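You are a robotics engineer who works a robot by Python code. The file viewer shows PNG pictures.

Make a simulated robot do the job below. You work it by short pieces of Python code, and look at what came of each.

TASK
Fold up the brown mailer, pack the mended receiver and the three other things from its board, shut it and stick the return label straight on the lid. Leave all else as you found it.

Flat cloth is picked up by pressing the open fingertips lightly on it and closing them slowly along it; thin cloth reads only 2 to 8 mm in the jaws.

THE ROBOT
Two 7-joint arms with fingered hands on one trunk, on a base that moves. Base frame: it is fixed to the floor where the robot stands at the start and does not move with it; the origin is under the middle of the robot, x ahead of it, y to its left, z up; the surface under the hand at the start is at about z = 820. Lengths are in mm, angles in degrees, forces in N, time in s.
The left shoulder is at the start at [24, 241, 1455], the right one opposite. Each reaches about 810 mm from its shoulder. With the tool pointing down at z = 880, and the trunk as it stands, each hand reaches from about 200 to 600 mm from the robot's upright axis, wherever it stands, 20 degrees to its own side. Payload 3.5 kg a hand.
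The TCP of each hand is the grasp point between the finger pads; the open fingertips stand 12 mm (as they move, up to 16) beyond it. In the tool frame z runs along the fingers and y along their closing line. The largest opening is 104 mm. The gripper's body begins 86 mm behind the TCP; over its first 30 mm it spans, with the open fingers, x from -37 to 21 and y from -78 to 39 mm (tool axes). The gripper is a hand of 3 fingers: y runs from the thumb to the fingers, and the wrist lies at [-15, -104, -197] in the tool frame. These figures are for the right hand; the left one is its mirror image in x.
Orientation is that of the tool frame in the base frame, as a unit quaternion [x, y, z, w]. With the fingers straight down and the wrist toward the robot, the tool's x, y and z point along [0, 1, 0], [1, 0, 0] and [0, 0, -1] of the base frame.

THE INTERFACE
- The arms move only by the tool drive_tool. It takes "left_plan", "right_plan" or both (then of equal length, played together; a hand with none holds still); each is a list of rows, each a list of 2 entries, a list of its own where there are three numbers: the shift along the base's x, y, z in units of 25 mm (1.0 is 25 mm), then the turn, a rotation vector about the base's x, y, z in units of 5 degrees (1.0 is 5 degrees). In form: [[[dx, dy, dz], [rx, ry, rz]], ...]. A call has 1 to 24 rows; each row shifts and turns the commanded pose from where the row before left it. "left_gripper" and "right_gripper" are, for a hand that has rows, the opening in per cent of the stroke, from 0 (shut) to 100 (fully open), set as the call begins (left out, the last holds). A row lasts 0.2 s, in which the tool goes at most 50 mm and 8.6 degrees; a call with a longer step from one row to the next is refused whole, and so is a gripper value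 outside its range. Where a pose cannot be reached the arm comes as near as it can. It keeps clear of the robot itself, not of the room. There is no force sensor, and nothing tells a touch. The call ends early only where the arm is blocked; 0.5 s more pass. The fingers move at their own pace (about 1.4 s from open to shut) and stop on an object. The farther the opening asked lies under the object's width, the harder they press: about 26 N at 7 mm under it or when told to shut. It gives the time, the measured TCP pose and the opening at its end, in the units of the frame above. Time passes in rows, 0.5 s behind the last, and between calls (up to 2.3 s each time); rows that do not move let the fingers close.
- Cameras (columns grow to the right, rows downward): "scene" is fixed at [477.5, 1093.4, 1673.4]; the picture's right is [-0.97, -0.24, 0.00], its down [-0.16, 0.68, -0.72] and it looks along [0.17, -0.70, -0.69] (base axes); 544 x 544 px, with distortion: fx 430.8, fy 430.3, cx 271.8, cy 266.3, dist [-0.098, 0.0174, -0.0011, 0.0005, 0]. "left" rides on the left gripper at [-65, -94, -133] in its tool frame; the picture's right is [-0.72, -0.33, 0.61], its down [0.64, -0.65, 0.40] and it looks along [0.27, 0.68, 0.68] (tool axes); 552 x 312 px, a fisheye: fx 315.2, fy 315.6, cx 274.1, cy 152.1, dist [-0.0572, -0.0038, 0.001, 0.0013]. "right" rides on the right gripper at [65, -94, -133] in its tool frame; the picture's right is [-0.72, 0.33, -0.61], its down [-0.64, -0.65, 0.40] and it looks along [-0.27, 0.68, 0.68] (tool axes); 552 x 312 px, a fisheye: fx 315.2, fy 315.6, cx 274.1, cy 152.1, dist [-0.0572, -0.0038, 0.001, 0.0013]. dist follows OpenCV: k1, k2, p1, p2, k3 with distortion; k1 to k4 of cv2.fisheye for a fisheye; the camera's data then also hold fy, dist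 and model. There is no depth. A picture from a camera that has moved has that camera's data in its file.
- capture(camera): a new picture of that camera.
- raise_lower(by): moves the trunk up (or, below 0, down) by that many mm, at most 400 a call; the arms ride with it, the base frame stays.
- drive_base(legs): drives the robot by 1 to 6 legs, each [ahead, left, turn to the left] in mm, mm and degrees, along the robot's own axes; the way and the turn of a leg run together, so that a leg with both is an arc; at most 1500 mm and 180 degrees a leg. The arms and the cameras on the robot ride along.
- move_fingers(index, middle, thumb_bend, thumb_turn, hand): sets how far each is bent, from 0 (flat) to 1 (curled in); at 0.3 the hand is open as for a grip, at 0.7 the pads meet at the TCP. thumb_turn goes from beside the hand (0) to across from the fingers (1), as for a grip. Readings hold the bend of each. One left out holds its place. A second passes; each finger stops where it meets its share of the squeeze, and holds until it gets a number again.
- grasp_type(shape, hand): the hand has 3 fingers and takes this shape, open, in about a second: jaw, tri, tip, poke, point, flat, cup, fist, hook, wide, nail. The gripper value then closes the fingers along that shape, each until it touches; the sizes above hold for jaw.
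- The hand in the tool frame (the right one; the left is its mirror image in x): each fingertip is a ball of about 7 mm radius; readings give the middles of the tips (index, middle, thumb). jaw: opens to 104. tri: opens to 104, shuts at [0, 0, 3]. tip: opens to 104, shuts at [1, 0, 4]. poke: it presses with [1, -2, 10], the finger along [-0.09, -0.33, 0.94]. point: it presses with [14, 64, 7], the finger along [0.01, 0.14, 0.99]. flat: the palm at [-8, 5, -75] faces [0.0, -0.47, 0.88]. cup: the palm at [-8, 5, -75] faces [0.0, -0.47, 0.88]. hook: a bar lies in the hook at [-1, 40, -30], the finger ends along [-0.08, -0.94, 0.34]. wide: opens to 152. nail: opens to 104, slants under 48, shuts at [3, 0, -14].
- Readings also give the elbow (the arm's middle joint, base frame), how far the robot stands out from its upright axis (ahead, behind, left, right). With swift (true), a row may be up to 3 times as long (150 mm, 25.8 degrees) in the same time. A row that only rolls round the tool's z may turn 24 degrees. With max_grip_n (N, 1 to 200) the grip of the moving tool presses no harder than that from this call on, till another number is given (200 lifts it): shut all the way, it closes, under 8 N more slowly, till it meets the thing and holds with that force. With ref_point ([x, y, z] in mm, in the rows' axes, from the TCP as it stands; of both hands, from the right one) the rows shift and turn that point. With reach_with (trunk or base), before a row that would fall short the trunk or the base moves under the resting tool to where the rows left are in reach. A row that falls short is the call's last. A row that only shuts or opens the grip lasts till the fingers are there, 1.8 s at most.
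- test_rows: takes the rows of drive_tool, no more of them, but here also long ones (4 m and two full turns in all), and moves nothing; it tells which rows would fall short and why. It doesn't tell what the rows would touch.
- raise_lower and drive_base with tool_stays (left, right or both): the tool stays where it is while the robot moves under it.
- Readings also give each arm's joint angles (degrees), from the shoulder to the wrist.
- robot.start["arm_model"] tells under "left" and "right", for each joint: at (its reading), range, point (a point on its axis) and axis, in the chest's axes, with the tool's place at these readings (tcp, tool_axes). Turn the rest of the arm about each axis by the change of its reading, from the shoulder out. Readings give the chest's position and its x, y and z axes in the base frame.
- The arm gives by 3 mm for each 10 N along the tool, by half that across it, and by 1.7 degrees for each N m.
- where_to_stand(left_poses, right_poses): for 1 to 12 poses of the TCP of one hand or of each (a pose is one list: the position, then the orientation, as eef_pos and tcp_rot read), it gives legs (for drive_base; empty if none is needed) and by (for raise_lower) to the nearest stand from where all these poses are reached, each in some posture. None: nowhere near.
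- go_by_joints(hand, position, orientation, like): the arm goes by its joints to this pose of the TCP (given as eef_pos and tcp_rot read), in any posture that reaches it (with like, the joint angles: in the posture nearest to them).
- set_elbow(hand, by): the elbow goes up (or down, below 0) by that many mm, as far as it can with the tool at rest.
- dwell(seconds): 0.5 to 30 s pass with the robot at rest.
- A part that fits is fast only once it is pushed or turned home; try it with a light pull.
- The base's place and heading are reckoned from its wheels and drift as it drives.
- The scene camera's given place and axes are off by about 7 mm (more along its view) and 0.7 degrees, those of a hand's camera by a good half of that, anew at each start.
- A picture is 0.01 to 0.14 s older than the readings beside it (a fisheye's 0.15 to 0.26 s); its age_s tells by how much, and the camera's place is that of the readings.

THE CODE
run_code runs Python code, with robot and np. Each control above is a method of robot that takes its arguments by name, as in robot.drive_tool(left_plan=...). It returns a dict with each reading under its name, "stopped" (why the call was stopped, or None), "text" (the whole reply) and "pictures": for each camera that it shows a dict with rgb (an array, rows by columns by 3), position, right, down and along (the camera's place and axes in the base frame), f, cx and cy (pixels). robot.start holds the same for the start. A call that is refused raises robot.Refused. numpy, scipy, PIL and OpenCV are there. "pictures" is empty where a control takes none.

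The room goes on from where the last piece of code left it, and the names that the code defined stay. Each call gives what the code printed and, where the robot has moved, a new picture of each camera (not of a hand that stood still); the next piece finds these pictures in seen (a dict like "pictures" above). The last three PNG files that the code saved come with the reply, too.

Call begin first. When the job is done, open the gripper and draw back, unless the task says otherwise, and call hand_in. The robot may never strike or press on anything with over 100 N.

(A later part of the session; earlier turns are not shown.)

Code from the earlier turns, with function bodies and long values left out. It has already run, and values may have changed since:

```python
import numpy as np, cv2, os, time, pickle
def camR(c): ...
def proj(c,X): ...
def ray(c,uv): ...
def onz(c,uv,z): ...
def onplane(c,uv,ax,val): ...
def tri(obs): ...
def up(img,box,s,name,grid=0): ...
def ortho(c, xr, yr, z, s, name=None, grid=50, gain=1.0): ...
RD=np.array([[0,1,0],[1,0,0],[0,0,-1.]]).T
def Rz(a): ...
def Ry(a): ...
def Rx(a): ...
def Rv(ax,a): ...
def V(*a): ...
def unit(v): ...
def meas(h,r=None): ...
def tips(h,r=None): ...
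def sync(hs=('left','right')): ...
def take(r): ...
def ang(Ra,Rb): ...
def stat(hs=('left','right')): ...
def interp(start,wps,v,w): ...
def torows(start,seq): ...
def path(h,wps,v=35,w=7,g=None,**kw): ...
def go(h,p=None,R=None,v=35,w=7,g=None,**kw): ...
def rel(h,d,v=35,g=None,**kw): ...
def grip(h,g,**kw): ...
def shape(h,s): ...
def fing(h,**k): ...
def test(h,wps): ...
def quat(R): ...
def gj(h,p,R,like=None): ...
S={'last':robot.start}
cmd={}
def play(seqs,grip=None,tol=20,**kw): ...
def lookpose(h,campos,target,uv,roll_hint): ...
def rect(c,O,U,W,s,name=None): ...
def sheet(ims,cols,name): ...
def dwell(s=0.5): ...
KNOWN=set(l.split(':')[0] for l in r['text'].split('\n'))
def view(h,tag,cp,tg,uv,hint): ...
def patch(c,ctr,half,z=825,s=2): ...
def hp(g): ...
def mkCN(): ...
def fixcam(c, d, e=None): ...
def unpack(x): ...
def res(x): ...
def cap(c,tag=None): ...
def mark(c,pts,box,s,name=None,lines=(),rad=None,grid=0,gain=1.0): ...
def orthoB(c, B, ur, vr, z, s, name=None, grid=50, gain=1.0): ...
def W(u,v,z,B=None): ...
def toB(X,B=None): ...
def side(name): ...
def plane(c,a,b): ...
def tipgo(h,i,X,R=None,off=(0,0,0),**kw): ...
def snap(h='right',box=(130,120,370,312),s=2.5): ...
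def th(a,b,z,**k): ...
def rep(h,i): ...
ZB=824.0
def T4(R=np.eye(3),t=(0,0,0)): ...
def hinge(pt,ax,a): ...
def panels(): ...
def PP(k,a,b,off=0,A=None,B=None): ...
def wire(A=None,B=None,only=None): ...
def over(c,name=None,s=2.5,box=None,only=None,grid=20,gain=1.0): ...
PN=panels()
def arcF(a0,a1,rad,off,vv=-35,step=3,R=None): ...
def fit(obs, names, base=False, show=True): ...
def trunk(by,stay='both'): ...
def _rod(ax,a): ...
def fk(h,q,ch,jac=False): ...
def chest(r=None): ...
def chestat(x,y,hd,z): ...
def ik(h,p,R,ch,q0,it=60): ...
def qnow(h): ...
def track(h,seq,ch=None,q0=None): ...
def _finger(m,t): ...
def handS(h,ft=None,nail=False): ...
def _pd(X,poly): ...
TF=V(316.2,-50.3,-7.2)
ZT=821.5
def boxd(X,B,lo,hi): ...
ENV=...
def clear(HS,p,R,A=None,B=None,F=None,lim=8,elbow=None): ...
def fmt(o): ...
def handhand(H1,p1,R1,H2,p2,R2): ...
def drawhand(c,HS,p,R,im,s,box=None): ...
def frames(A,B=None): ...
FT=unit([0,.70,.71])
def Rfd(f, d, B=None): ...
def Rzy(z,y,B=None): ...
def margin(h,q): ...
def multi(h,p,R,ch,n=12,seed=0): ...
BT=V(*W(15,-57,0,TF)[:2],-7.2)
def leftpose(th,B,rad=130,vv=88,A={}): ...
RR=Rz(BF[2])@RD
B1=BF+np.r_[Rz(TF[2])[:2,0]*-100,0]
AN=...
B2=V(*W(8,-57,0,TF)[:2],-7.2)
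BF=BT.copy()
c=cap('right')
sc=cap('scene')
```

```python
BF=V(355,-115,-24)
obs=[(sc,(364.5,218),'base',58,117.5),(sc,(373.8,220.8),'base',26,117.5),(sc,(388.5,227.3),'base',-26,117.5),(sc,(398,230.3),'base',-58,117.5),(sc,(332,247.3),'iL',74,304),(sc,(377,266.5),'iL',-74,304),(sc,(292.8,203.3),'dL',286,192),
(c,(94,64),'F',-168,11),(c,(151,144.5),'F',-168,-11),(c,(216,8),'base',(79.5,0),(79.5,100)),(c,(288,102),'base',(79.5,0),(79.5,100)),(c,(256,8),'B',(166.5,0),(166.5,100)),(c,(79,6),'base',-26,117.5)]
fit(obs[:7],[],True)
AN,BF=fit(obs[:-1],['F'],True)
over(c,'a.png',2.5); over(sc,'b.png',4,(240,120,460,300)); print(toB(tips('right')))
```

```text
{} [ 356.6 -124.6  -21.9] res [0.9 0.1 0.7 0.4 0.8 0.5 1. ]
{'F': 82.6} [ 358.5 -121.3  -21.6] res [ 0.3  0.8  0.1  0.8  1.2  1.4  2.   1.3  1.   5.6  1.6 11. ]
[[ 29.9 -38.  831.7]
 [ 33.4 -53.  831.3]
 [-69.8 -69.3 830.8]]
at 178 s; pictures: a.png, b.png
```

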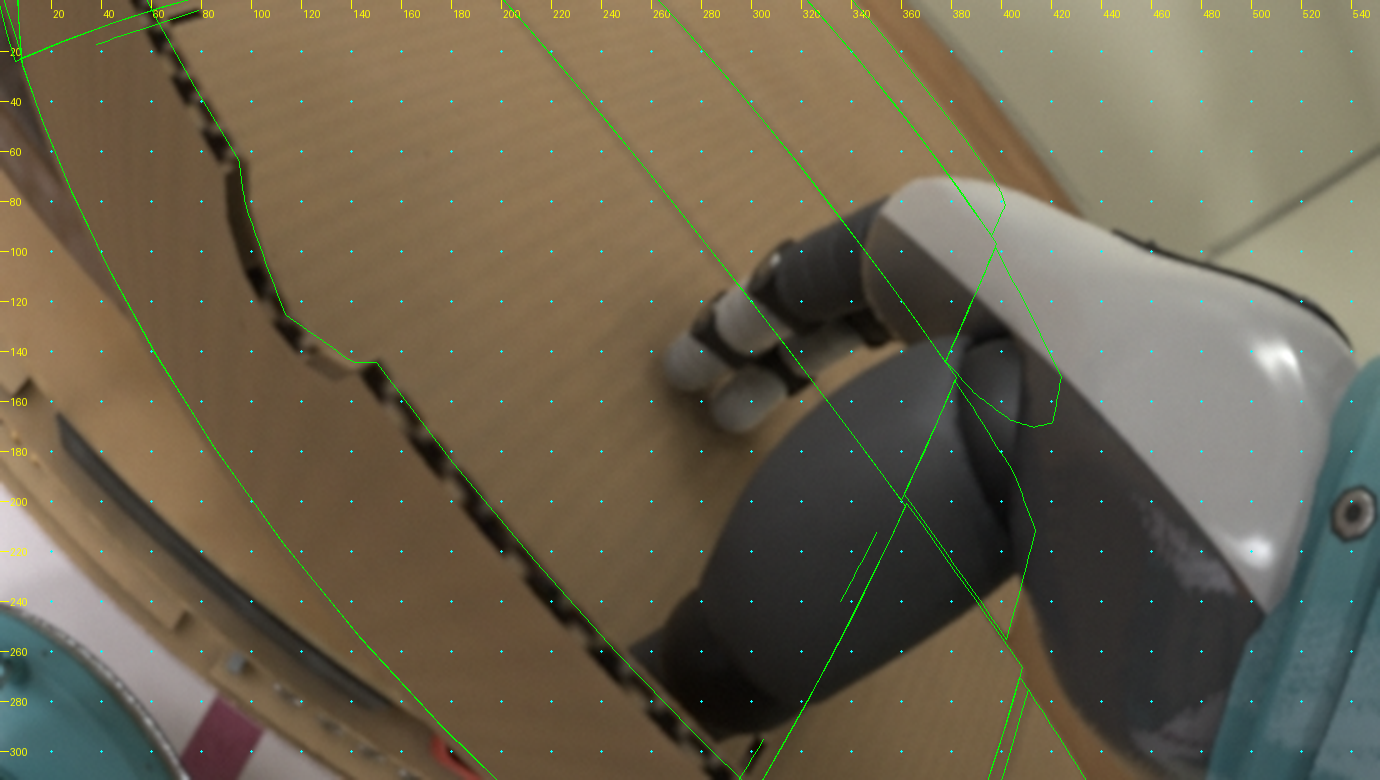

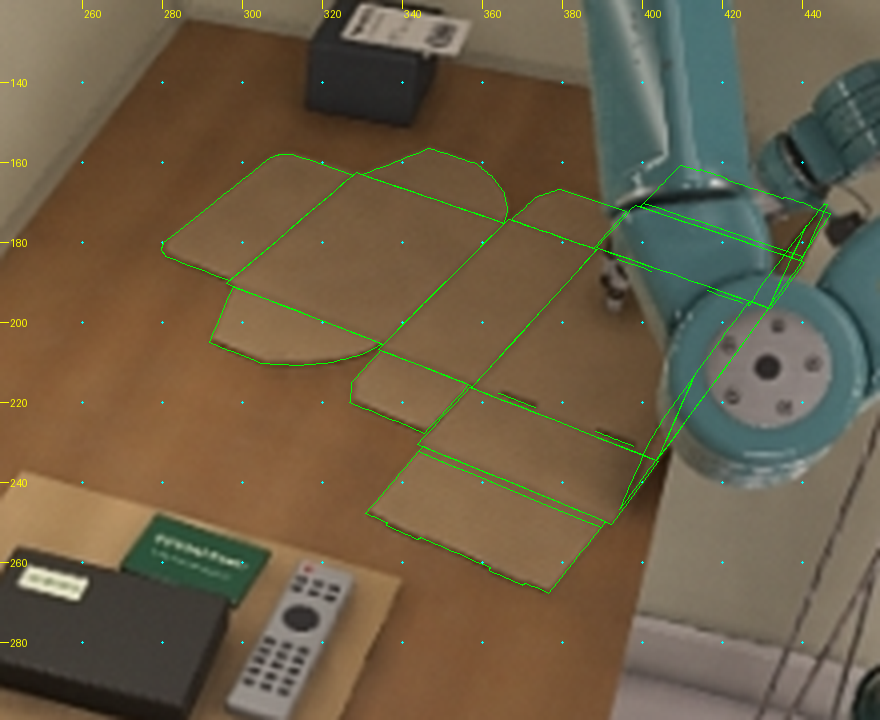

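```python
lib10=r'''
from scipy import ndimage as ndi
from scipy.optimize import minimize
def outline(keys,step=6):
    o=[]
    for k in keys:
        poly=np.array(PN[k][3],float);n=len(poly)
        area=np.sum(poly[:,0]*np.roll(poly[:,1],-1)-poly[:,1]*np.roll(poly[:,0],-1))
        for i in range(n):
            a,b=poly[i],poly[(i+1)%n];L=np.linalg.norm(b-a);d=(b-a)/L;nr=np.array([d[1],-d[0]])*np.sign(area)
            for s in np.arange(step/2,L,step):
                q=a+d*s;t=np.r_[q+nr*9,0][None]
                if min(_pd(t,v[3])[0] for v in PN.values())>3: o.append((k,q,nr))
    return o
def autofit(cams,keys,names=(),base=True,rng=(15,15,3),off=4):
    O=outline(keys);G=[]
    for c in cams:
        im=ndi.gaussian_filter(np.asarray(c['rgb']).astype(float),(0.7,0.7,0));g=im[...,1]/(im[...,0]+1);ok=(g>0.55)&(g<0.88)&(im[...,0]>35);G.append((g,ok.astype(float)))
    by={k:(np.array([np.r_[q-nr*off,0,1] for kk,q,nr in O if kk==k]),np.array([np.r_[q+nr*off,0,1] for kk,q,nr in O if kk==k])) for k in set(x[0] for x in O)}
    def un(x):
        A=dict(AN);A.update(zip(names,map(float,x)));return A,(BF+x[len(names):]*V(1,1,.25) if base else BF)
    def f(x):
        F=frames(*un(x));I=np.concatenate([(by[k][0]@F[k].T)[:,:3] for k in by]);E=np.concatenate([(by[k][1]@F[k].T)[:,:3] for k in by]);t=0
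        for c,(g,ok) in zip(cams,G):
            a=proj(c,I).T[::-1];b=proj(c,E).T[::-1];m=lambda z,u:ndi.map_coordinates(z,u,order=1)
            t+=np.sum(np.clip(m(g,a)-m(g,b),-.1,.1)*m(ok,a)*m(ok,b))
        return -t
    x0=np.r_[[AN.get(n,0) for n in names],np.zeros(3 if base else 0)];rg=np.random.default_rng(0);sc=np.r_[[8]*len(names),V(*rng)*V(1,1,4) if base else []]
    C=sorted([x0]+[x0+rg.uniform(-1,1,len(x0))*sc for i in range(250)],key=f)[:4]
    s=min([minimize(f,x,method='Nelder-Mead',options=dict(xatol=.1,fatol=1e-3,initial_simplex=np.r_[[x],x+3*np.eye(len(x))])) for x in C],key=lambda s:s.fun)
    A,B=un(s.x);print('auto',{n:round(A[n],1) for n in names},B,'score %.2f of %d'%(-s.fun,len(O)));return A,B
'''
open('/workdir/lib10.py','w').write(lib10); exec(lib10)
FLAT=['lid','tuck','dL','dR','eBL','eBR','iL','oL','iR']
autofit([sc],FLAT)
def carry(h,B0,B1,v=6,w=2):
    p,R=cmd[h]; pl=toB(p,B0); n=max(2,int(np.ceil(max(np.linalg.norm(W(*pl,B1)-p)/v,abs(B1[2]-B0[2])/w))))
    return play({h:[(W(*pl,B0+(B1-B0)*s),Rz((B1[2]-B0[2])*s)@R) for s in np.linspace(0,1,n+1)[1:]]})
carry('right',BF,BT,4,1.5); stat('right'); BF=BT.copy()
sc=cap('scene'); AN,BF=autofit([sc],FLAT,rng=(25,25,8)); over(sc,'b.png',4,(240,120,460,300)); print(toB(tips('right')))
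```

```text
auto {} [ 356.8 -123.8  -21.8] score 11.95 of 286
right p [ 301.1 -164.4  834.1] err [5.3 0.2 4.1] a 0.9 w 87.4 jaw q [5, 36, -55, 120, -5, -62, 46] elb [-2, -388, 1055]
auto {} [ 346.  -112.1  -12.4] score 2.20 of 286
[[ 14.3 -38.5 831.3]
 [ 19.2 -53.1 831. ]
 [-82.2 -78.5 830.4]]
at 181 s; pictures: scene, right, b.png
```

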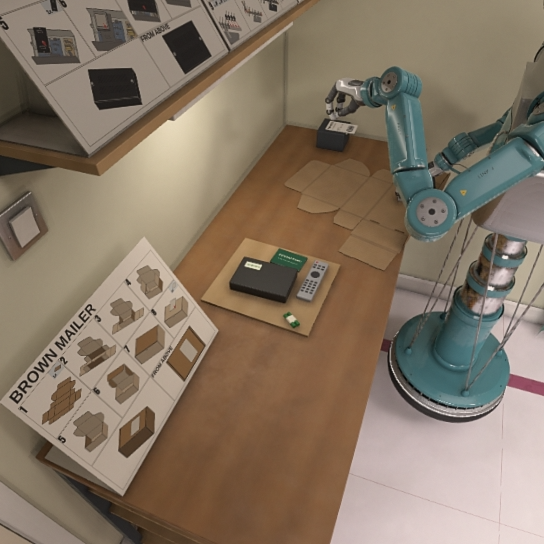

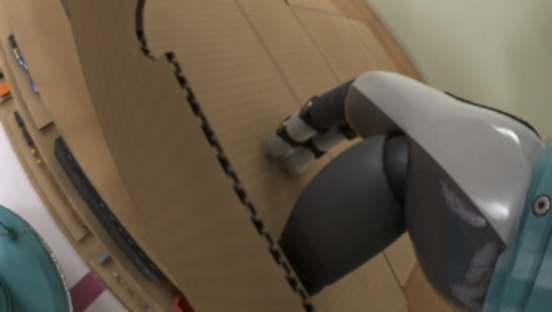

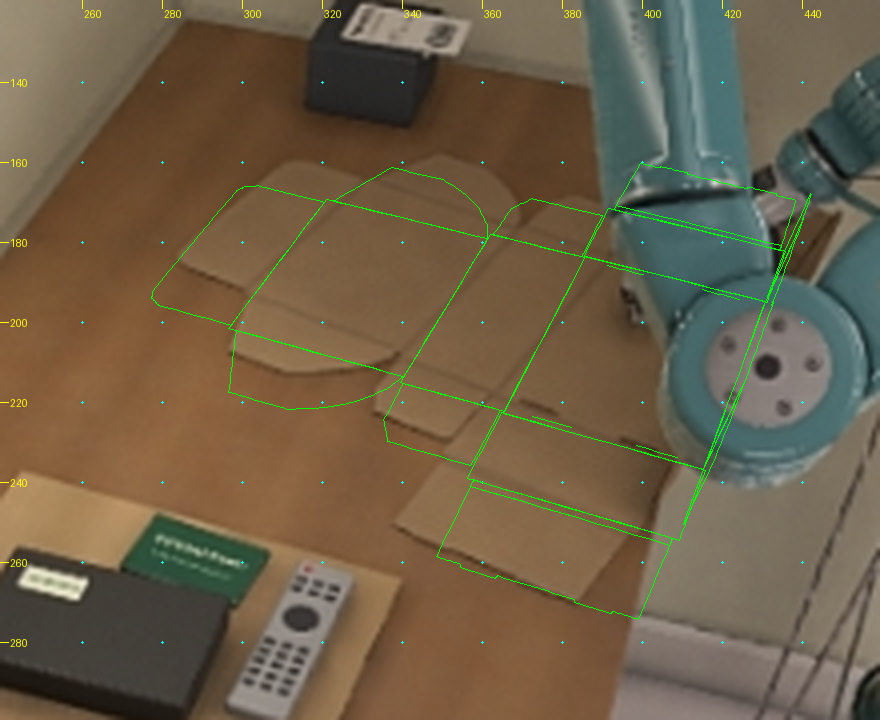

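```python
BF=V(345,-118,-20.5)
path('right',[(cmd['right'][0]+V(8,0,12),None),(cmd['right'][0]+V(25,0,140),None)],v=15)
go('right',cmd['right'][0]+V(70,0,0),Rz(-20)@RD)
def drive(legs,stay=None):
    k={'tool_stays':stay} if stay else {}
    r=take(robot.drive_base(legs=legs,**k)); sync(); print('base',r['robot x, y, heading'],r['stopped'],[l for l in r['text'].split('\n') if l.split(':')[0] not in KNOWN and 'joints allow' not in l]); return r
drive([[-90,0,0]]); stat()
go('left',V(380,260,1150),Rz(-35)@RD)
go('right',W(-60,-40,990),Rz(BF[2])@RD); dwell()
sc=cap('scene'); c=cap('right'); AN,BF=autofit([sc,c],FLAT,rng=(15,15,4)); over(sc,'b.png',4,(240,120,460,300)); over(c,'a.png',2.5)
```

```text
base [-61.6, 34.7, -13.5] None []
left p [ 482.7   81.7 1201. ] err [0. 0. 0.] a 0.0 w 0.0 jaw q [47, 42, -27, 125, 42, -75, 28] elb [252, 400, 1164]
right p [ 307.  -142.8  969.8] err [0. 0. 0.] a 0.0 w 86.8 jaw q [24, 17, -49, 123, -4, -103, 56] elb [28, -304, 1046]
auto {} [ 341.  -116.8  -20.9] score 18.22 of 286
at 190 s; pictures: scene, right, left, b.png, a.png
```

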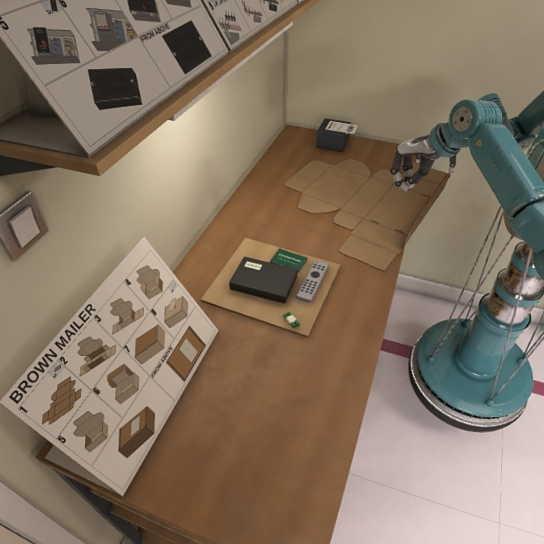

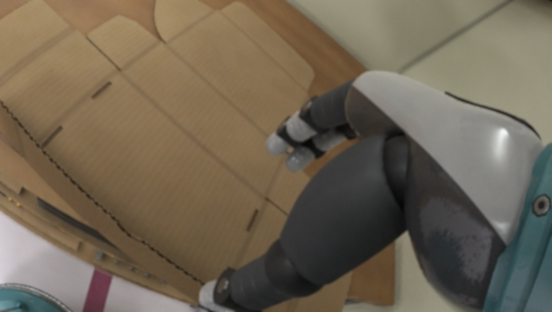

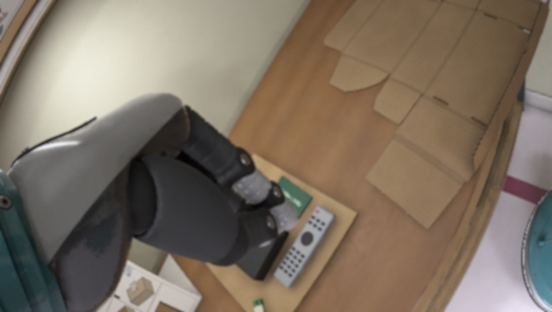

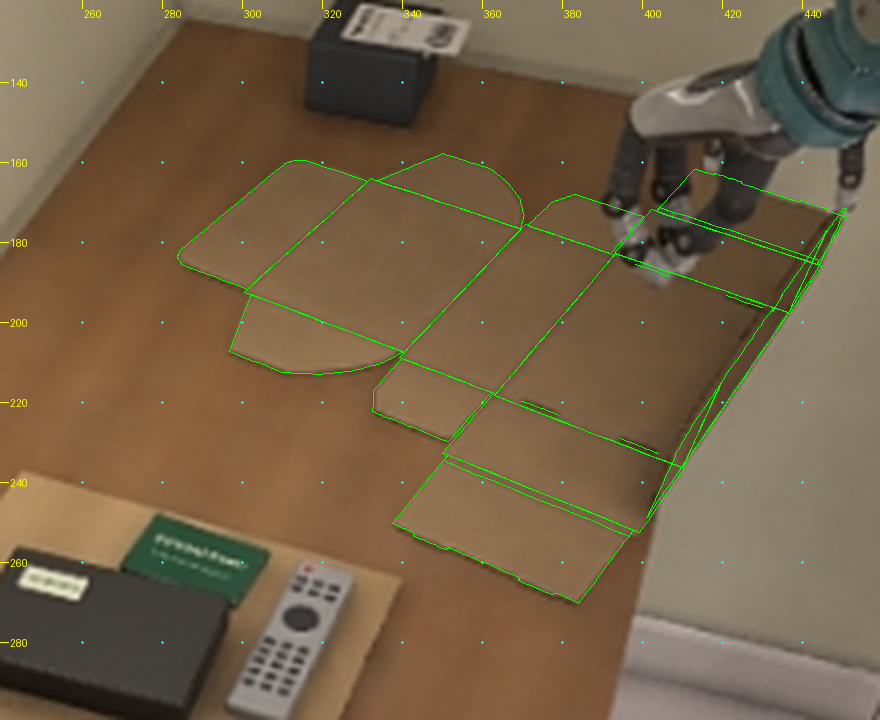

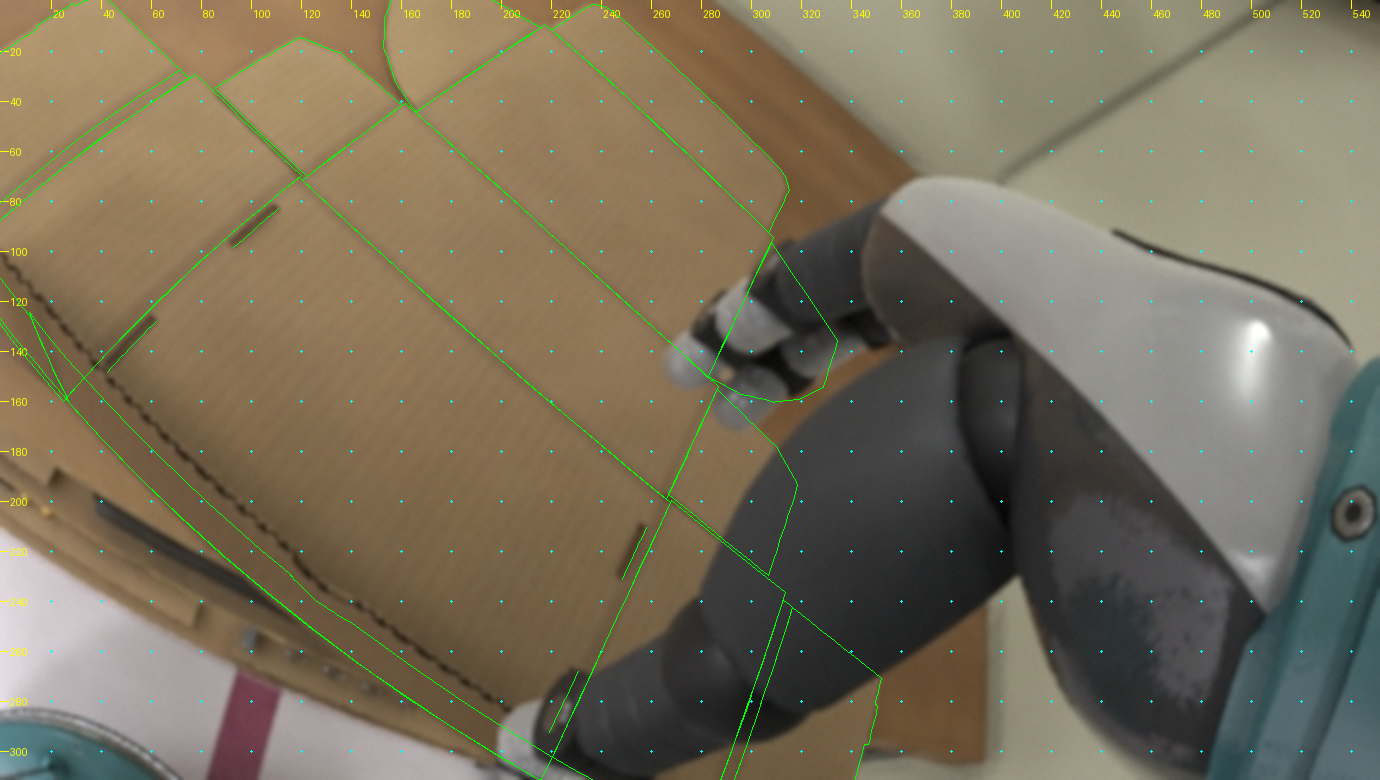

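```python
AN,_=fit([(c,(20,121),'F',(-168,0),(-168,100)),(c,(180,270),'F',(-168,0),(-168,100)),(c,(80,180),'F',(-168,0),(-168,100))],['F'])
RR=Rz(BF[2])@RD
pw=PP('F',-79.5-42,-25,-1)
go('right',pw+V(0,0,90),RR,g=50); go('right',pw,v=15)
grip('right',0,max_grip_n=20); stat('right'); print(S['last']['right_fingertips'])
carry('right',BF,BT+V(0,0,2),5,1.5); stat('right'); BF=BT.copy()
sc=cap('scene'); cl=cap('left'); AN,BF=autofit([sc,cl],FLAT,rng=(15,15,6)); over(sc,'b.png',4,(240,120,460,300)); print(toB(V(*BF[:2],0),TF))
```

```text
{'F': 87.2} [ 341.  -116.8  -20.9] res [0.1 3.8 3.6]
right p [ 255.7 -111.5  867.3] err [ 0.8 -0.8  1.4] a 0.1 w 0.2 jaw q [13, 19, -59, 115, -16, -90, 67] elb [-34, -296, 1026]
[[4.2, 3.8, 4.0], [-9.9, 3.6, 4.1], [0.1, -7.7, 2.8]]
right p [ 237.2 -127.7  867.5] err [-2.3 -1.6  1.6] a 0.2 w 0.2 jaw q [14, 30, -61, 121, -8, -79, 59] elb [-45, -350, 1048]
auto {} [ 317.8 -124.   -17.1] score 18.26 of 286
[ 10.8 -72.9   0. ]
at 197 s; pictures: scene, right, b.png
```

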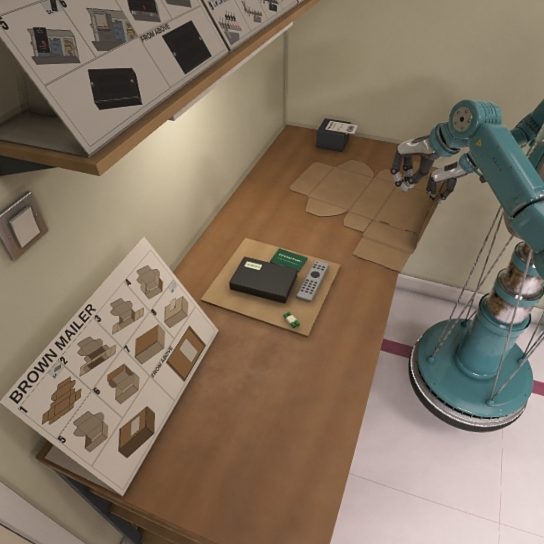

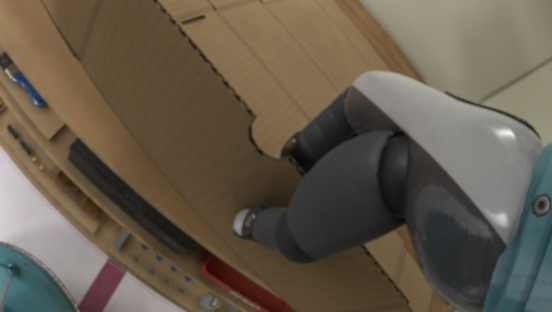

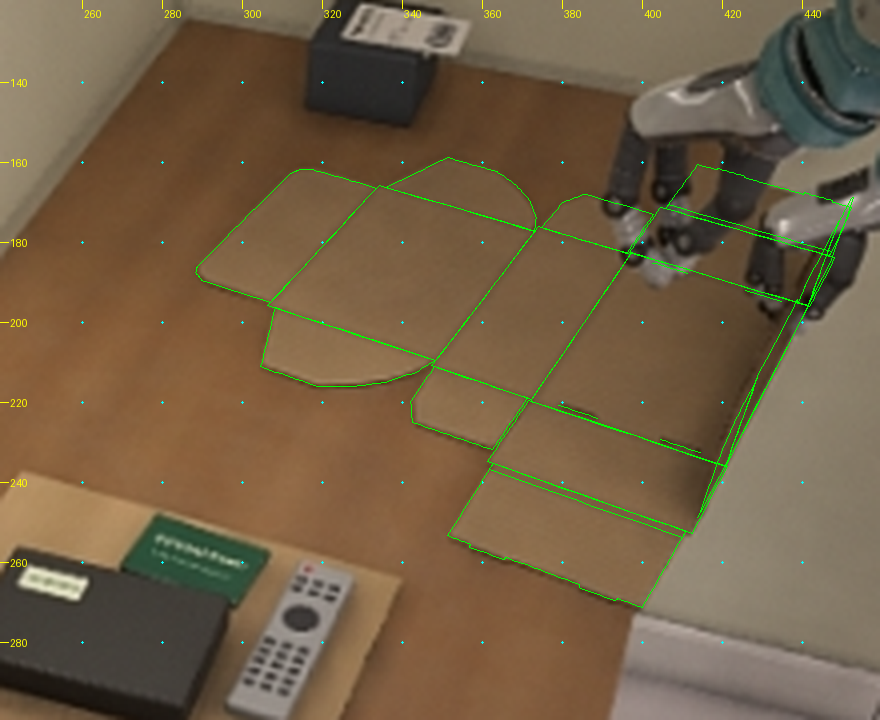

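```python
for k in range(3):
    dy=-7.2-BF[2]
    if abs(dy)<1.5: break
    a=toB(V(*BF[:2],0),TF)[0]
    d=Rz(TF[2])@V(15-a,-np.radians(dy)*190,0)
    go('right',cmd['right'][0]+d,Rz(-3)@RD,v=5)
    BF=BF+V(d[0],d[1]*.55,dy*.8)
    sc=cap('scene'); cl=cap('left'); AN,BF=autofit([sc,cl],FLAT,rng=(12,15,5)); print(toB(V(*BF[:2],0),TF)); stat('right')
over(sc,'b.png',4,(240,120,460,300)); orthoB(cl,TF,(-100,450),(-450,350),821.5,1.5,'a.png')
```

```text
auto {} [ 315.7 -143.4  -10.2] score 18.56 of 286
[ 11.2 -92.5   0. ]
right p [ 238.6 -159.4  866.7] err [-0.9 -0.   0.8] a 0.4 w 0.2 jaw q [14, 36, -59, 122, -3, -74, 57] elb [-54, -379, 1064]
auto {} [ 317.7 -153.5   -8.1] score 18.58 of 286
[  14.4 -102.2    0. ]
right p [ 241.  -169.8  865.9] err [-1.  -0.2 -0. ] a 0.4 w 0.2 jaw q [14, 37, -58, 122, -2, -72, 57] elb [-56, -383, 1067]
at 200 s; pictures: scene, right, b.png, a.png
```

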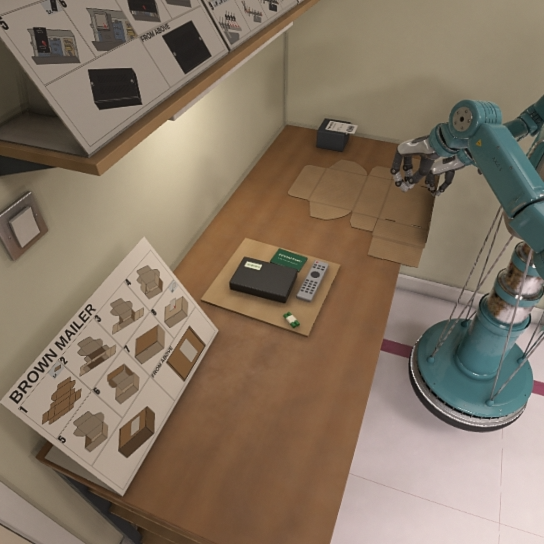

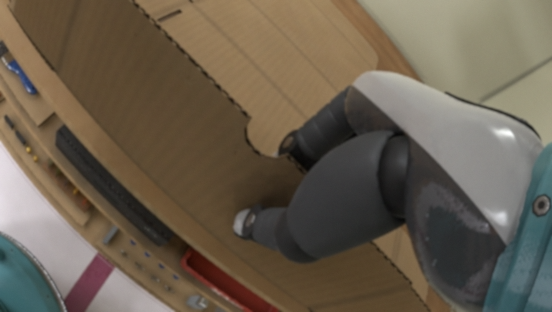

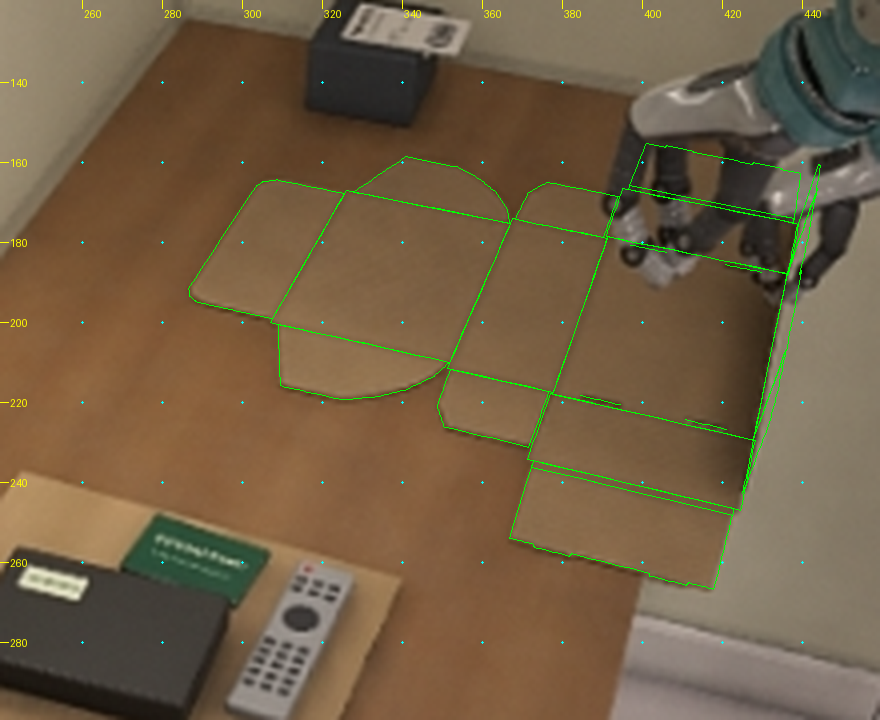

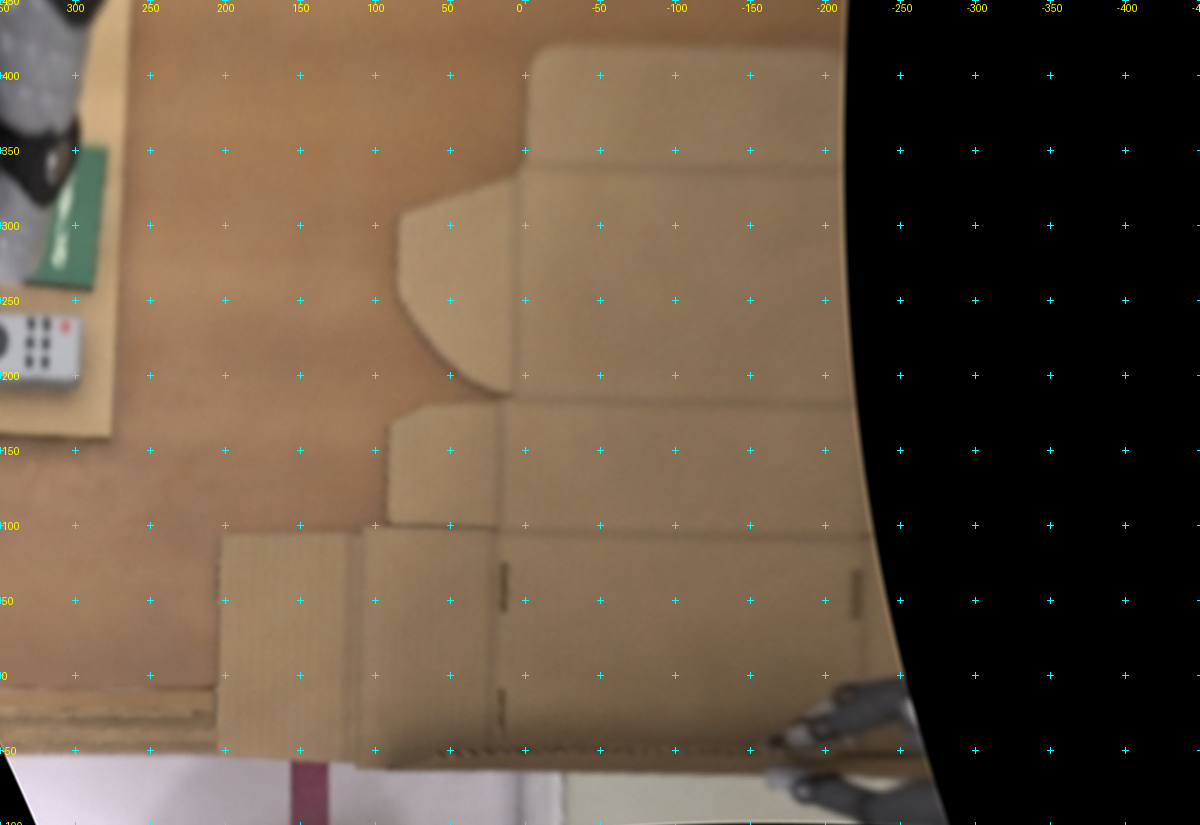

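```python
grip('right',40,max_grip_n=200); rel('right',[0,0,100],v=20); go('right',W(20,-40,990),Rz(BF[2])@RD,g=85)
shape('left','flat'); r=fing('left',index=0.2,middle=0.2,thumb_bend=0.1,thumb_turn=0.1); dwell(1); print(S['last']['left_fingertips'],S['last']['left_bend'])
ENV['table']=(TF,(-7,-505,780),(600,1000,ZT))
ftL=np.array(S['last']['left_fingertips']); HL=handS('left',ftL); TIP=ftL[:2].mean(0)
for hd,x,y,z in [(-14,15,5,1260),(-22,10,0,1260),(-22,-10,0,1240)]:
    ch=chestat(x,y,hd,z); print('stance',hd,x,y,z)
    p,R,A=leftpose(-6,BF,A={'tilt':24,'uf':-21,'F':88}); q,e,P=ik('left',p,R,ch,V(27,17,-10,69,96,-82,72))
    s=[leftpose(t,BF)[:2] for t in(20,45,70,90,110)]; o=track('left',s,ch,q)
    print('  L',np.round(q).astype(int),round(e),np.round(P[3]),[round(e) for _,e,_ in o],np.round(o[-1][0]).astype(int))
    for pit in (0,24):
        R=Rz(BF[2])@Ry(-pit)@RD; p=W(-6,-30,835); q,e,P=ik('right',p,R,ch,V(5,28,-52,116,-12,-70,55),100); print('  R',pit,np.round(q).astype(int),round(e),np.round(P[3]))
p,R,A=leftpose(-6,BF,A={'tilt':24,'uf':-21,'F':88}); print(fmt(clear(HL,p,R,A,BF,lim=25)))
for t in(20,45,70,90,110,136):
    p,R,A=leftpose(t,BF); print(t,fmt(clear(HL,p,R,A,BF,lim=10)))
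```

```text
[[-6.6, 72.2, -2.7], [11.3, 76.3, 0.8], [-104.9, -48.7, -74.8]] [0.2, 0.2, 0.11, 0.1]
stance -14 15 5 1260
  L [ 31  13 -13  66  95 -80  73] 0 [ 289.  248. 1004.] [0, 0, 0, 0, 0] [  6  22 -13 107  91 -78   0]
  R 0 [  6  29 -50 129  -9 -82  51] 0 [   1. -372.  985.]
  R 24 [ -7  33 -54 125 -47 -60  69] 0 [ -66. -370.  994.]
stance -22 10 0 1260
  L [ 22  20  -6  75  98 -79  75] 0 [290. 255. 995.] [0, 0, 0, 0, 0] [ -3  24  -2 112  93 -77  -1]
  R 0 [ 13  22 -55 123  -7 -81  46] 0 [ -15. -350.  975.]
  R 24 [ -1  28 -57 121 -41 -57  62] 0 [ -86. -348.  980.]
stance -22 -10 0 1240
  L [ 26  21  -6  75  98 -80  78] 0 [288. 253. 982.] [0, 0, 0, 0, 0] [  0  26  -1 113  95 -79   2]
  R 0 [ 16  20 -54 123  -5 -85  44] 0 [ -11. -347.  955.]
  R 24 [  3  26 -58 123 -37 -60  58] 0 [ -85. -350.  956.]
palm/dL:-14 ix1/dL:-5 md1/dL:-4 md2/dL:-1 ix3/lid:-1 md2/lid:-0 md3/lid:1 md3/dL:4 ix2/lid:6
20 palm/dL:-12 ix1/dL:-1 ix3/lid:-0 md1/dL:-0 md2/dL:0 md2/lid:1 md3/lid:1 md3/dL:5 ix2/lid:7
45 palm/dL:-6 ix3/lid:-0 md3/lid:1 md2/lid:2 md2/dL:3 md1/dL:5 md3/dL:6 ix1/dL:8 ix2/lid:8
70 ix3/lid:0 md3/lid:1 palm/dL:1 md2/lid:4 md2/dL:5 md3/dL:7 md1/dL:8 th1/dL:9 ix2/lid:10
90 ix3/lid:0 md3/lid:1 md2/lid:5 md2/dL:7 md3/dL:8 th1/dL:10 palm/dL:10
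110 md3/lid:0 ix3/lid:1 md2/lid:6 md2/dL:9 md3/dL:9
136 md3/lid:0 ix3/lid:1 md2/lid:7
at 208 s; pictures: scene, right, left
```

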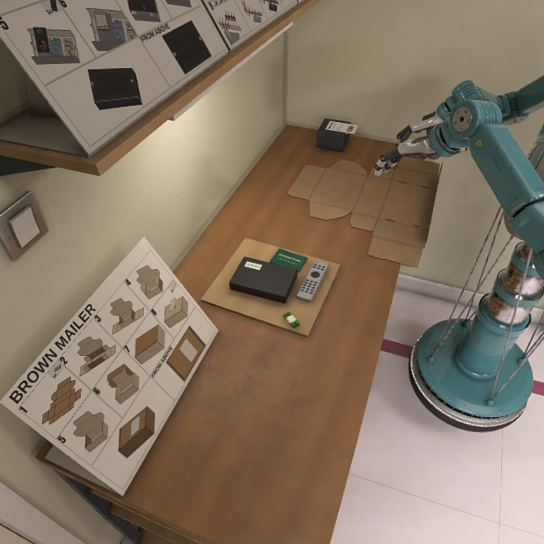

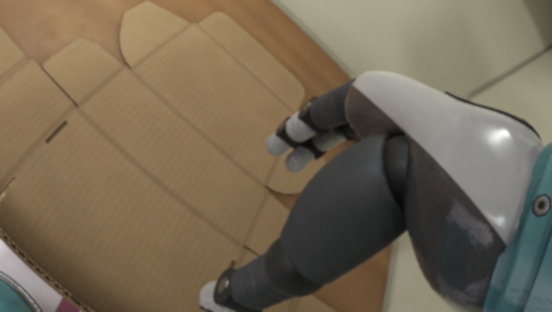

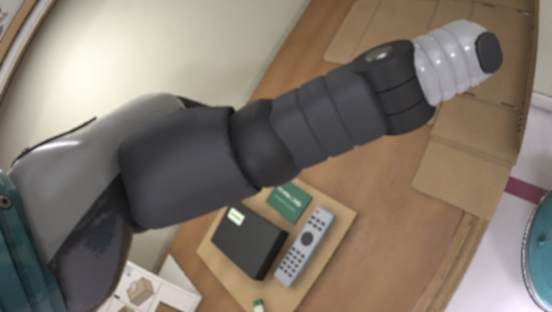

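```python
shape('left','flat'); fing('left',index=0.2,middle=0.2); dwell(1); ftL=np.array(S['last']['left_fingertips']); print(ftL); HL=handS('left',ftL); TIP=ftL[:2].mean(0)
drive([[75,-15,-6.5]]); trunk(-50,None); stat()
go('right',W(-5,-30,960),Rz(BF[2])@RD); dwell(); c=cap('right'); sc=cap('scene')
AN,BF=autofit([c],FLAT,rng=(8,8,2))
p,R,A=leftpose(-6,BF,A={'tilt':24,'uf':-21,'F':88})
ph=p+W(0,140,170)-W(0,0,0)
o=track('left',interp(cmd['left'],[(ph,R)],35,7)); print([round(e) for _,e,_ in o],np.round(o[-1][0]),[round(margin('left',q)) for q,_,_ in o]); print(test('left',[(ph,R)])[:300])
over(c,'a.png',2)
```

```text
[[ -6.3  68.9  -1.7]
 [ 10.9  76.8   1.1]
 [-42.2  56.5 -46.9]]
base [5.4, -6.4, -20.0] None []
trunk [36.6, -14.0, 1264.5] None []
left p [ 473.8  171.8 1099.8] err [0. 0. 0.] a 0.0 w 42.6 fingers q [6, 74, 16, 136, 76, -78, 21] elb [266, 472, 1186]
right p [ 372.6 -274.8  939.5] err [0. 0. 0.] a 0.0 w 88.3 jaw q [24, 22, -35, 125, 10, -95, 37] elb [49, -381, 1000]
auto {} [ 317.3 -151.4   -8.1] score 6.53 of 286
[0, 0, 0, 0, 0, 0, 0, 0, 0, 0, 0, 0, 0, 0, 0, 0, 0, 0, 0, 0] [ 29.  56. -17.  87. 133. -76.  84.] [13, 17, 21, 25, 29, 29, 28, 27, 27, 27, 27, 27, 28, 29, 30, 31, 33, 34, 32, 31]
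every row is in reach
left fingertips at the last pose, as now bent (base frame): [[552.0, 48.0, 1070.0], [536.0, 48.0, 1059.0], [597.0, 84.0, 1074.0]]
at 215 s; pictures: scene, right, left, a.png
```

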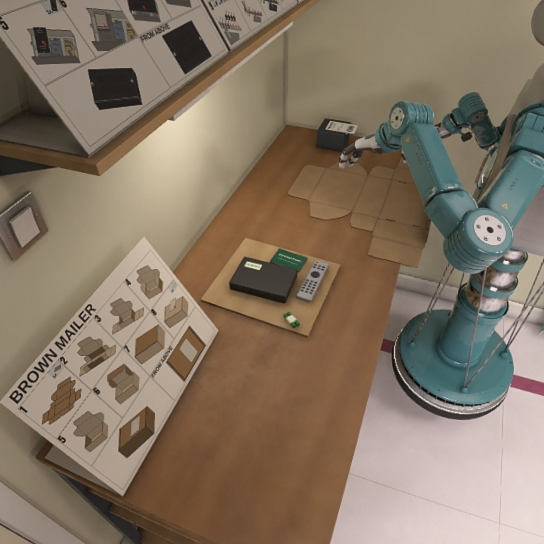

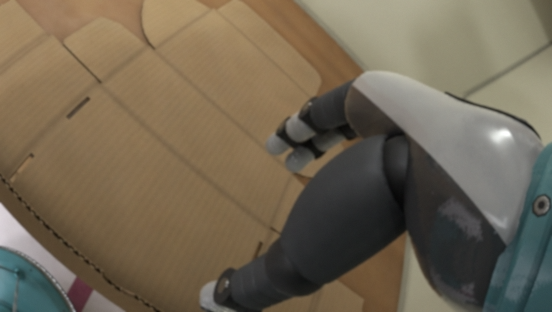

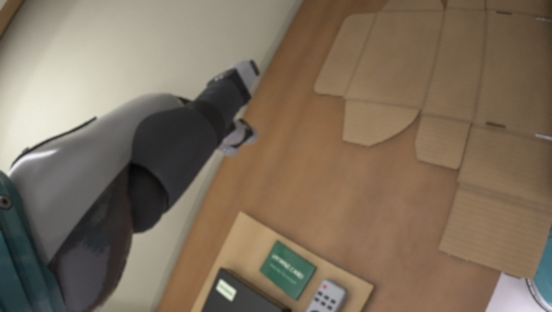

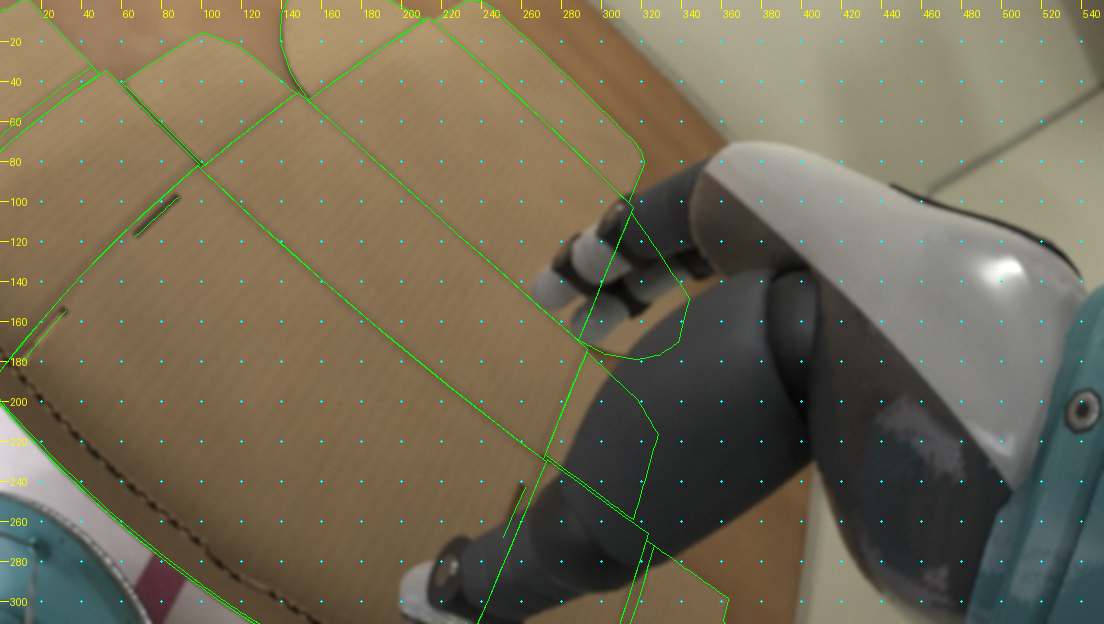

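```python
go('left',ph,R); stat('left')
RR=Rz(BF[2])@RD
go('right',W(-7,-30,848),RR,v=20); go('right',W(-7,-30,832),v=4); stat('right')
UF=-21
def tiltpose(t,z=832):
    T=frames({'tilt':t,'uf':UF})['base']; return (T@V(-7,-30,z-ZB,1))[:3],T[:3,:3]@RD
print(test('right',[tiltpose(24)])[:200])
play({'right':[tiltpose(t) for t in np.linspace(0,24,13)[1:]]}); stat('right')
AN.update(tilt=24,uf=UF); sc=cap('scene'); cl=cap('left'); over(sc,'b.png',4,(240,120,460,300)); over(cl,'a.png',2)
```

```text
left p [ 534.1   79.6 1129.5] err [ 0.5  0.3 -0.2] a 0.4 w 42.2 fingers q [27, 53, -12, 88, 129, -78, 86] elb [311, 396, 1104]
right p [ 306.5 -181.2  834.4] err [ 0.4 -1.1  2.4] a 0.6 w 87.2 jaw q [10, 22, -53, 122, -9, -80, 46] elb [-21, -347, 981]
every row is in reach
right fingertips at the last pose, as now bent (base frame): [[348.0, -181.0, 852.0], [346.0, -197.0, 852.0], [253.0, -173.0, 811.0]]
right p [ 299.1 -179.1  836.3] err [-1.6  0.2 -0.5] a 0.6 w 89.1 jaw q [-2, 28, -58, 122, -44, -58, 64] elb [-88, -352, 989]
at 225 s; pictures: scene, right, left, b.png, a.png
```

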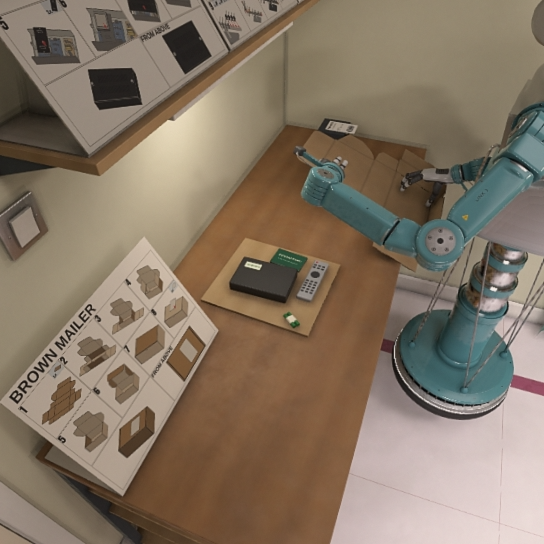

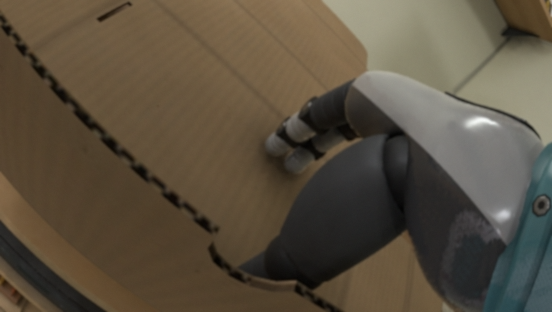

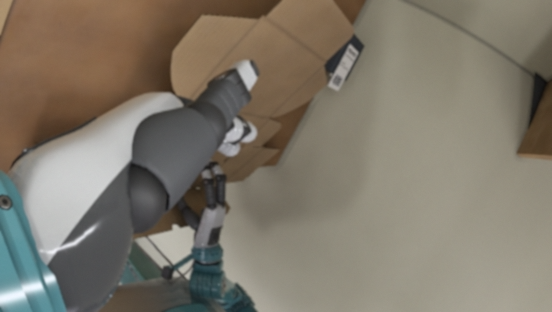

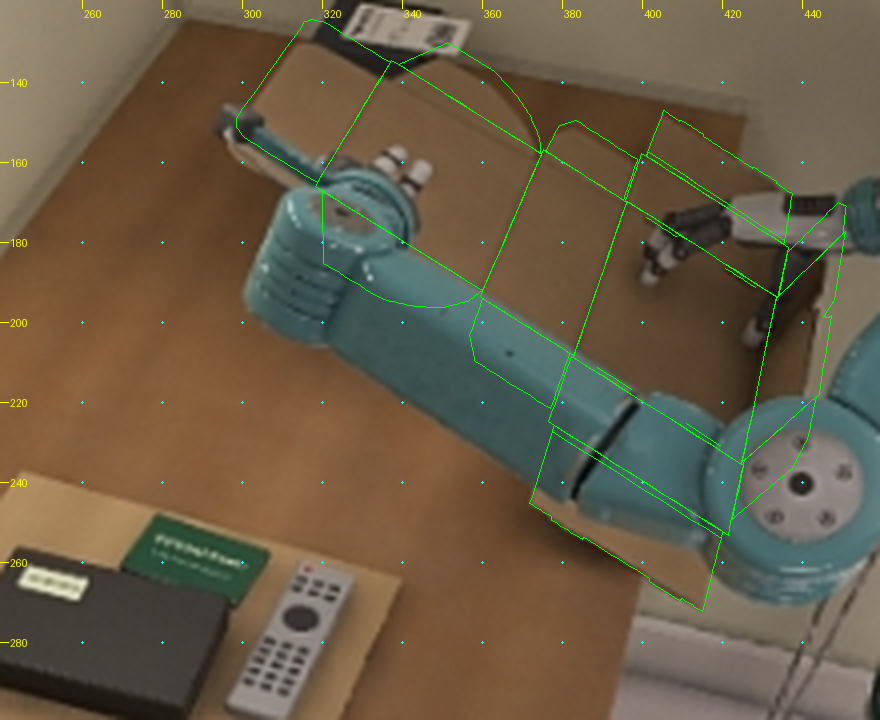

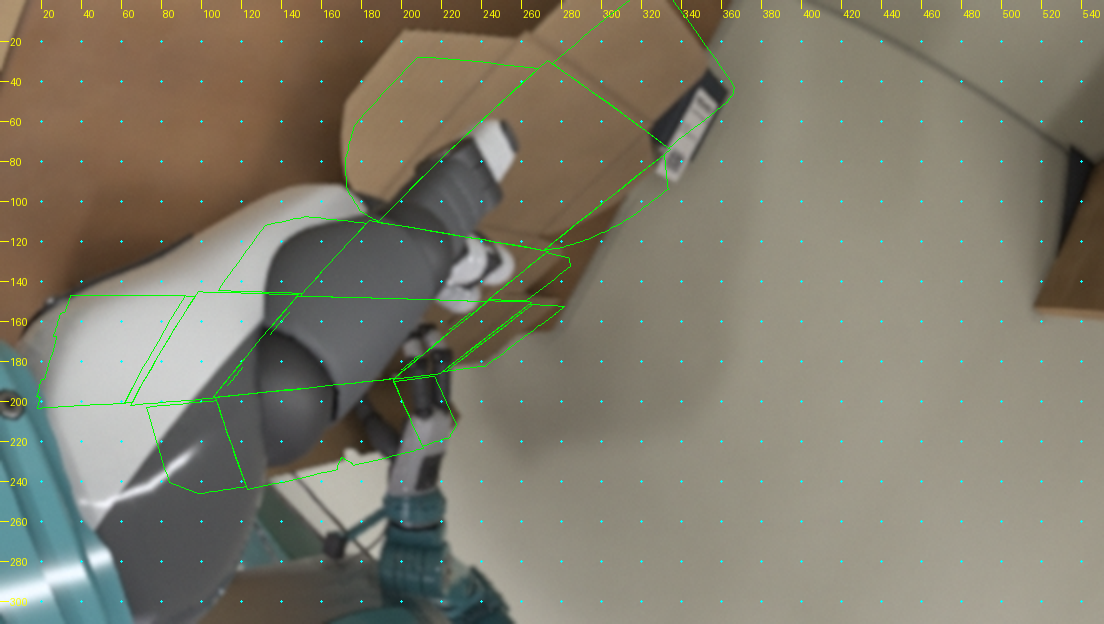

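```python
A,Bq=fit([(cl,(201,14.5),'dL',286,192),(cl,(172,52),'dL',235,192),(cl,(262,16),'lid',321,112.5)],['B','lid'])
AN.update(B=A['B'],lid=A['lid']); print(PP('dL',235,192),PP('lid',210,88))
p,R,_=leftpose(AN['B']-4,BF,A={'tilt':24,'uf':UF,'F':88})
f=R@FT
p0=p+W(0,135,0)-W(0,0,0)+V(0,0,-4)
wps=[(p0+V(0,0,60),R),(p0,R),(p,R)]
seq=interp(cmd['left'],wps,20,7); o=track('left',seq)
for (pp,RR_),(q,e,P) in list(zip(seq,o))[-12:]: print(toB(pp+RR_@TIP),round(e),fmt(clear(HL,pp,RR_,elbow=P[3],lim=15)))
```

```text
{'B': -5.8, 'lid': -1.0} [ 317.3 -151.4   -8.1] res [1.8 0.8 0.8]
[560.    8.1 912.1] [521.7 -91.5 904.7]
[198.  223.7 960.4] 0 
[198.3 223.  942.9] 0 
[198.3 223.  922.9] 0 
[198.3 223.  902.9] 0 
[198.3 223.  882.9] 0 
[198.3 203.7 883.5] 0 
[198.3 184.4 884. ] 0 ix3/dL:10
[198.3 165.1 884.6] 0 ix3/dL:8 md3/dL:13 md2/dL:14
[198.3 145.9 885.2] 0 th2/dL:2 th3/dL:3 ix3/dL:8 md2/dL:11 md3/dL:12 md1/dL:13
[198.3 126.6 885.7] 0 th2/dL:-9 th3/dL:-1 ix3/dL:7 th1/dL:9 md1/dL:9 md2/dL:9 md3/dL:11 ix1/dL:13 ix3/lid:14
[198.3 107.3 886.3] 0 th2/dL:-9 th3/dL:-1 th1/dL:3 palm/dL:3 ix1/dL:7 md1/dL:7 ix3/lid:7 ix3/dL:7 md2/dL:9
[198.3  88.  886.9] 0 palm/dL:-10 th2/dL:-8 th3/dL:-2 th1/dL:4 md1/dL:5 ix1/dL:6 ix3/lid:6 md2/dL:8 md2/lid:9
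at 225 s; pictures: none, as the robot has not moved
```

```python
path('left',wps[:2],v=20); stat('left')
go('left',p,R,v=12); stat('left'); cl=cap('left'); a=over(cl,None,1.7)
play({'right':[tiltpose(t) for t in np.linspace(24,0,13)[1:]]+[(W(-7,-30,831),RR@Rx(0))]}); stat()
AN.update(tilt=0,B=32,lid=-3); sc=cap('scene'); cl=cap('left'); c=cap('right'); over(sc,'b.png',4,(240,100,460,300)); sheet([a,over(cl,None,1.7),over(c,None,1.7)],2,'a.png')
```

```text
left p [535.8  75.4 947.5] err [-2.2  2.1 -0.6] a 0.3 w 42.2 fingers q [26, 38, -18, 58, 122, -84, 62] elb [308, 338, 1046]
left p [517.3 -59.5 951.1] err [-1.7  0.9 -1. ] a 0.3 w 42.3 fingers q [28, 28, -26, 68, 115, -68, 72] elb [308, 286, 1024]
left p [517.7 -58.3 951.2] err [-1.3  2.1 -0.9] a 0.3 w 41.1 fingers q [28, 28, -26, 68, 115, -68, 72] elb [308, 286, 1024]
right p [ 307.5 -181.3  835.2] err [ 1.4 -1.2  4.2] a 1.7 w 88.9 jaw q [9, 22, -53, 122, -11, -79, 46] elb [-22, -346, 977]
at 233 s; pictures: scene, right, left, b.png, a.png
```

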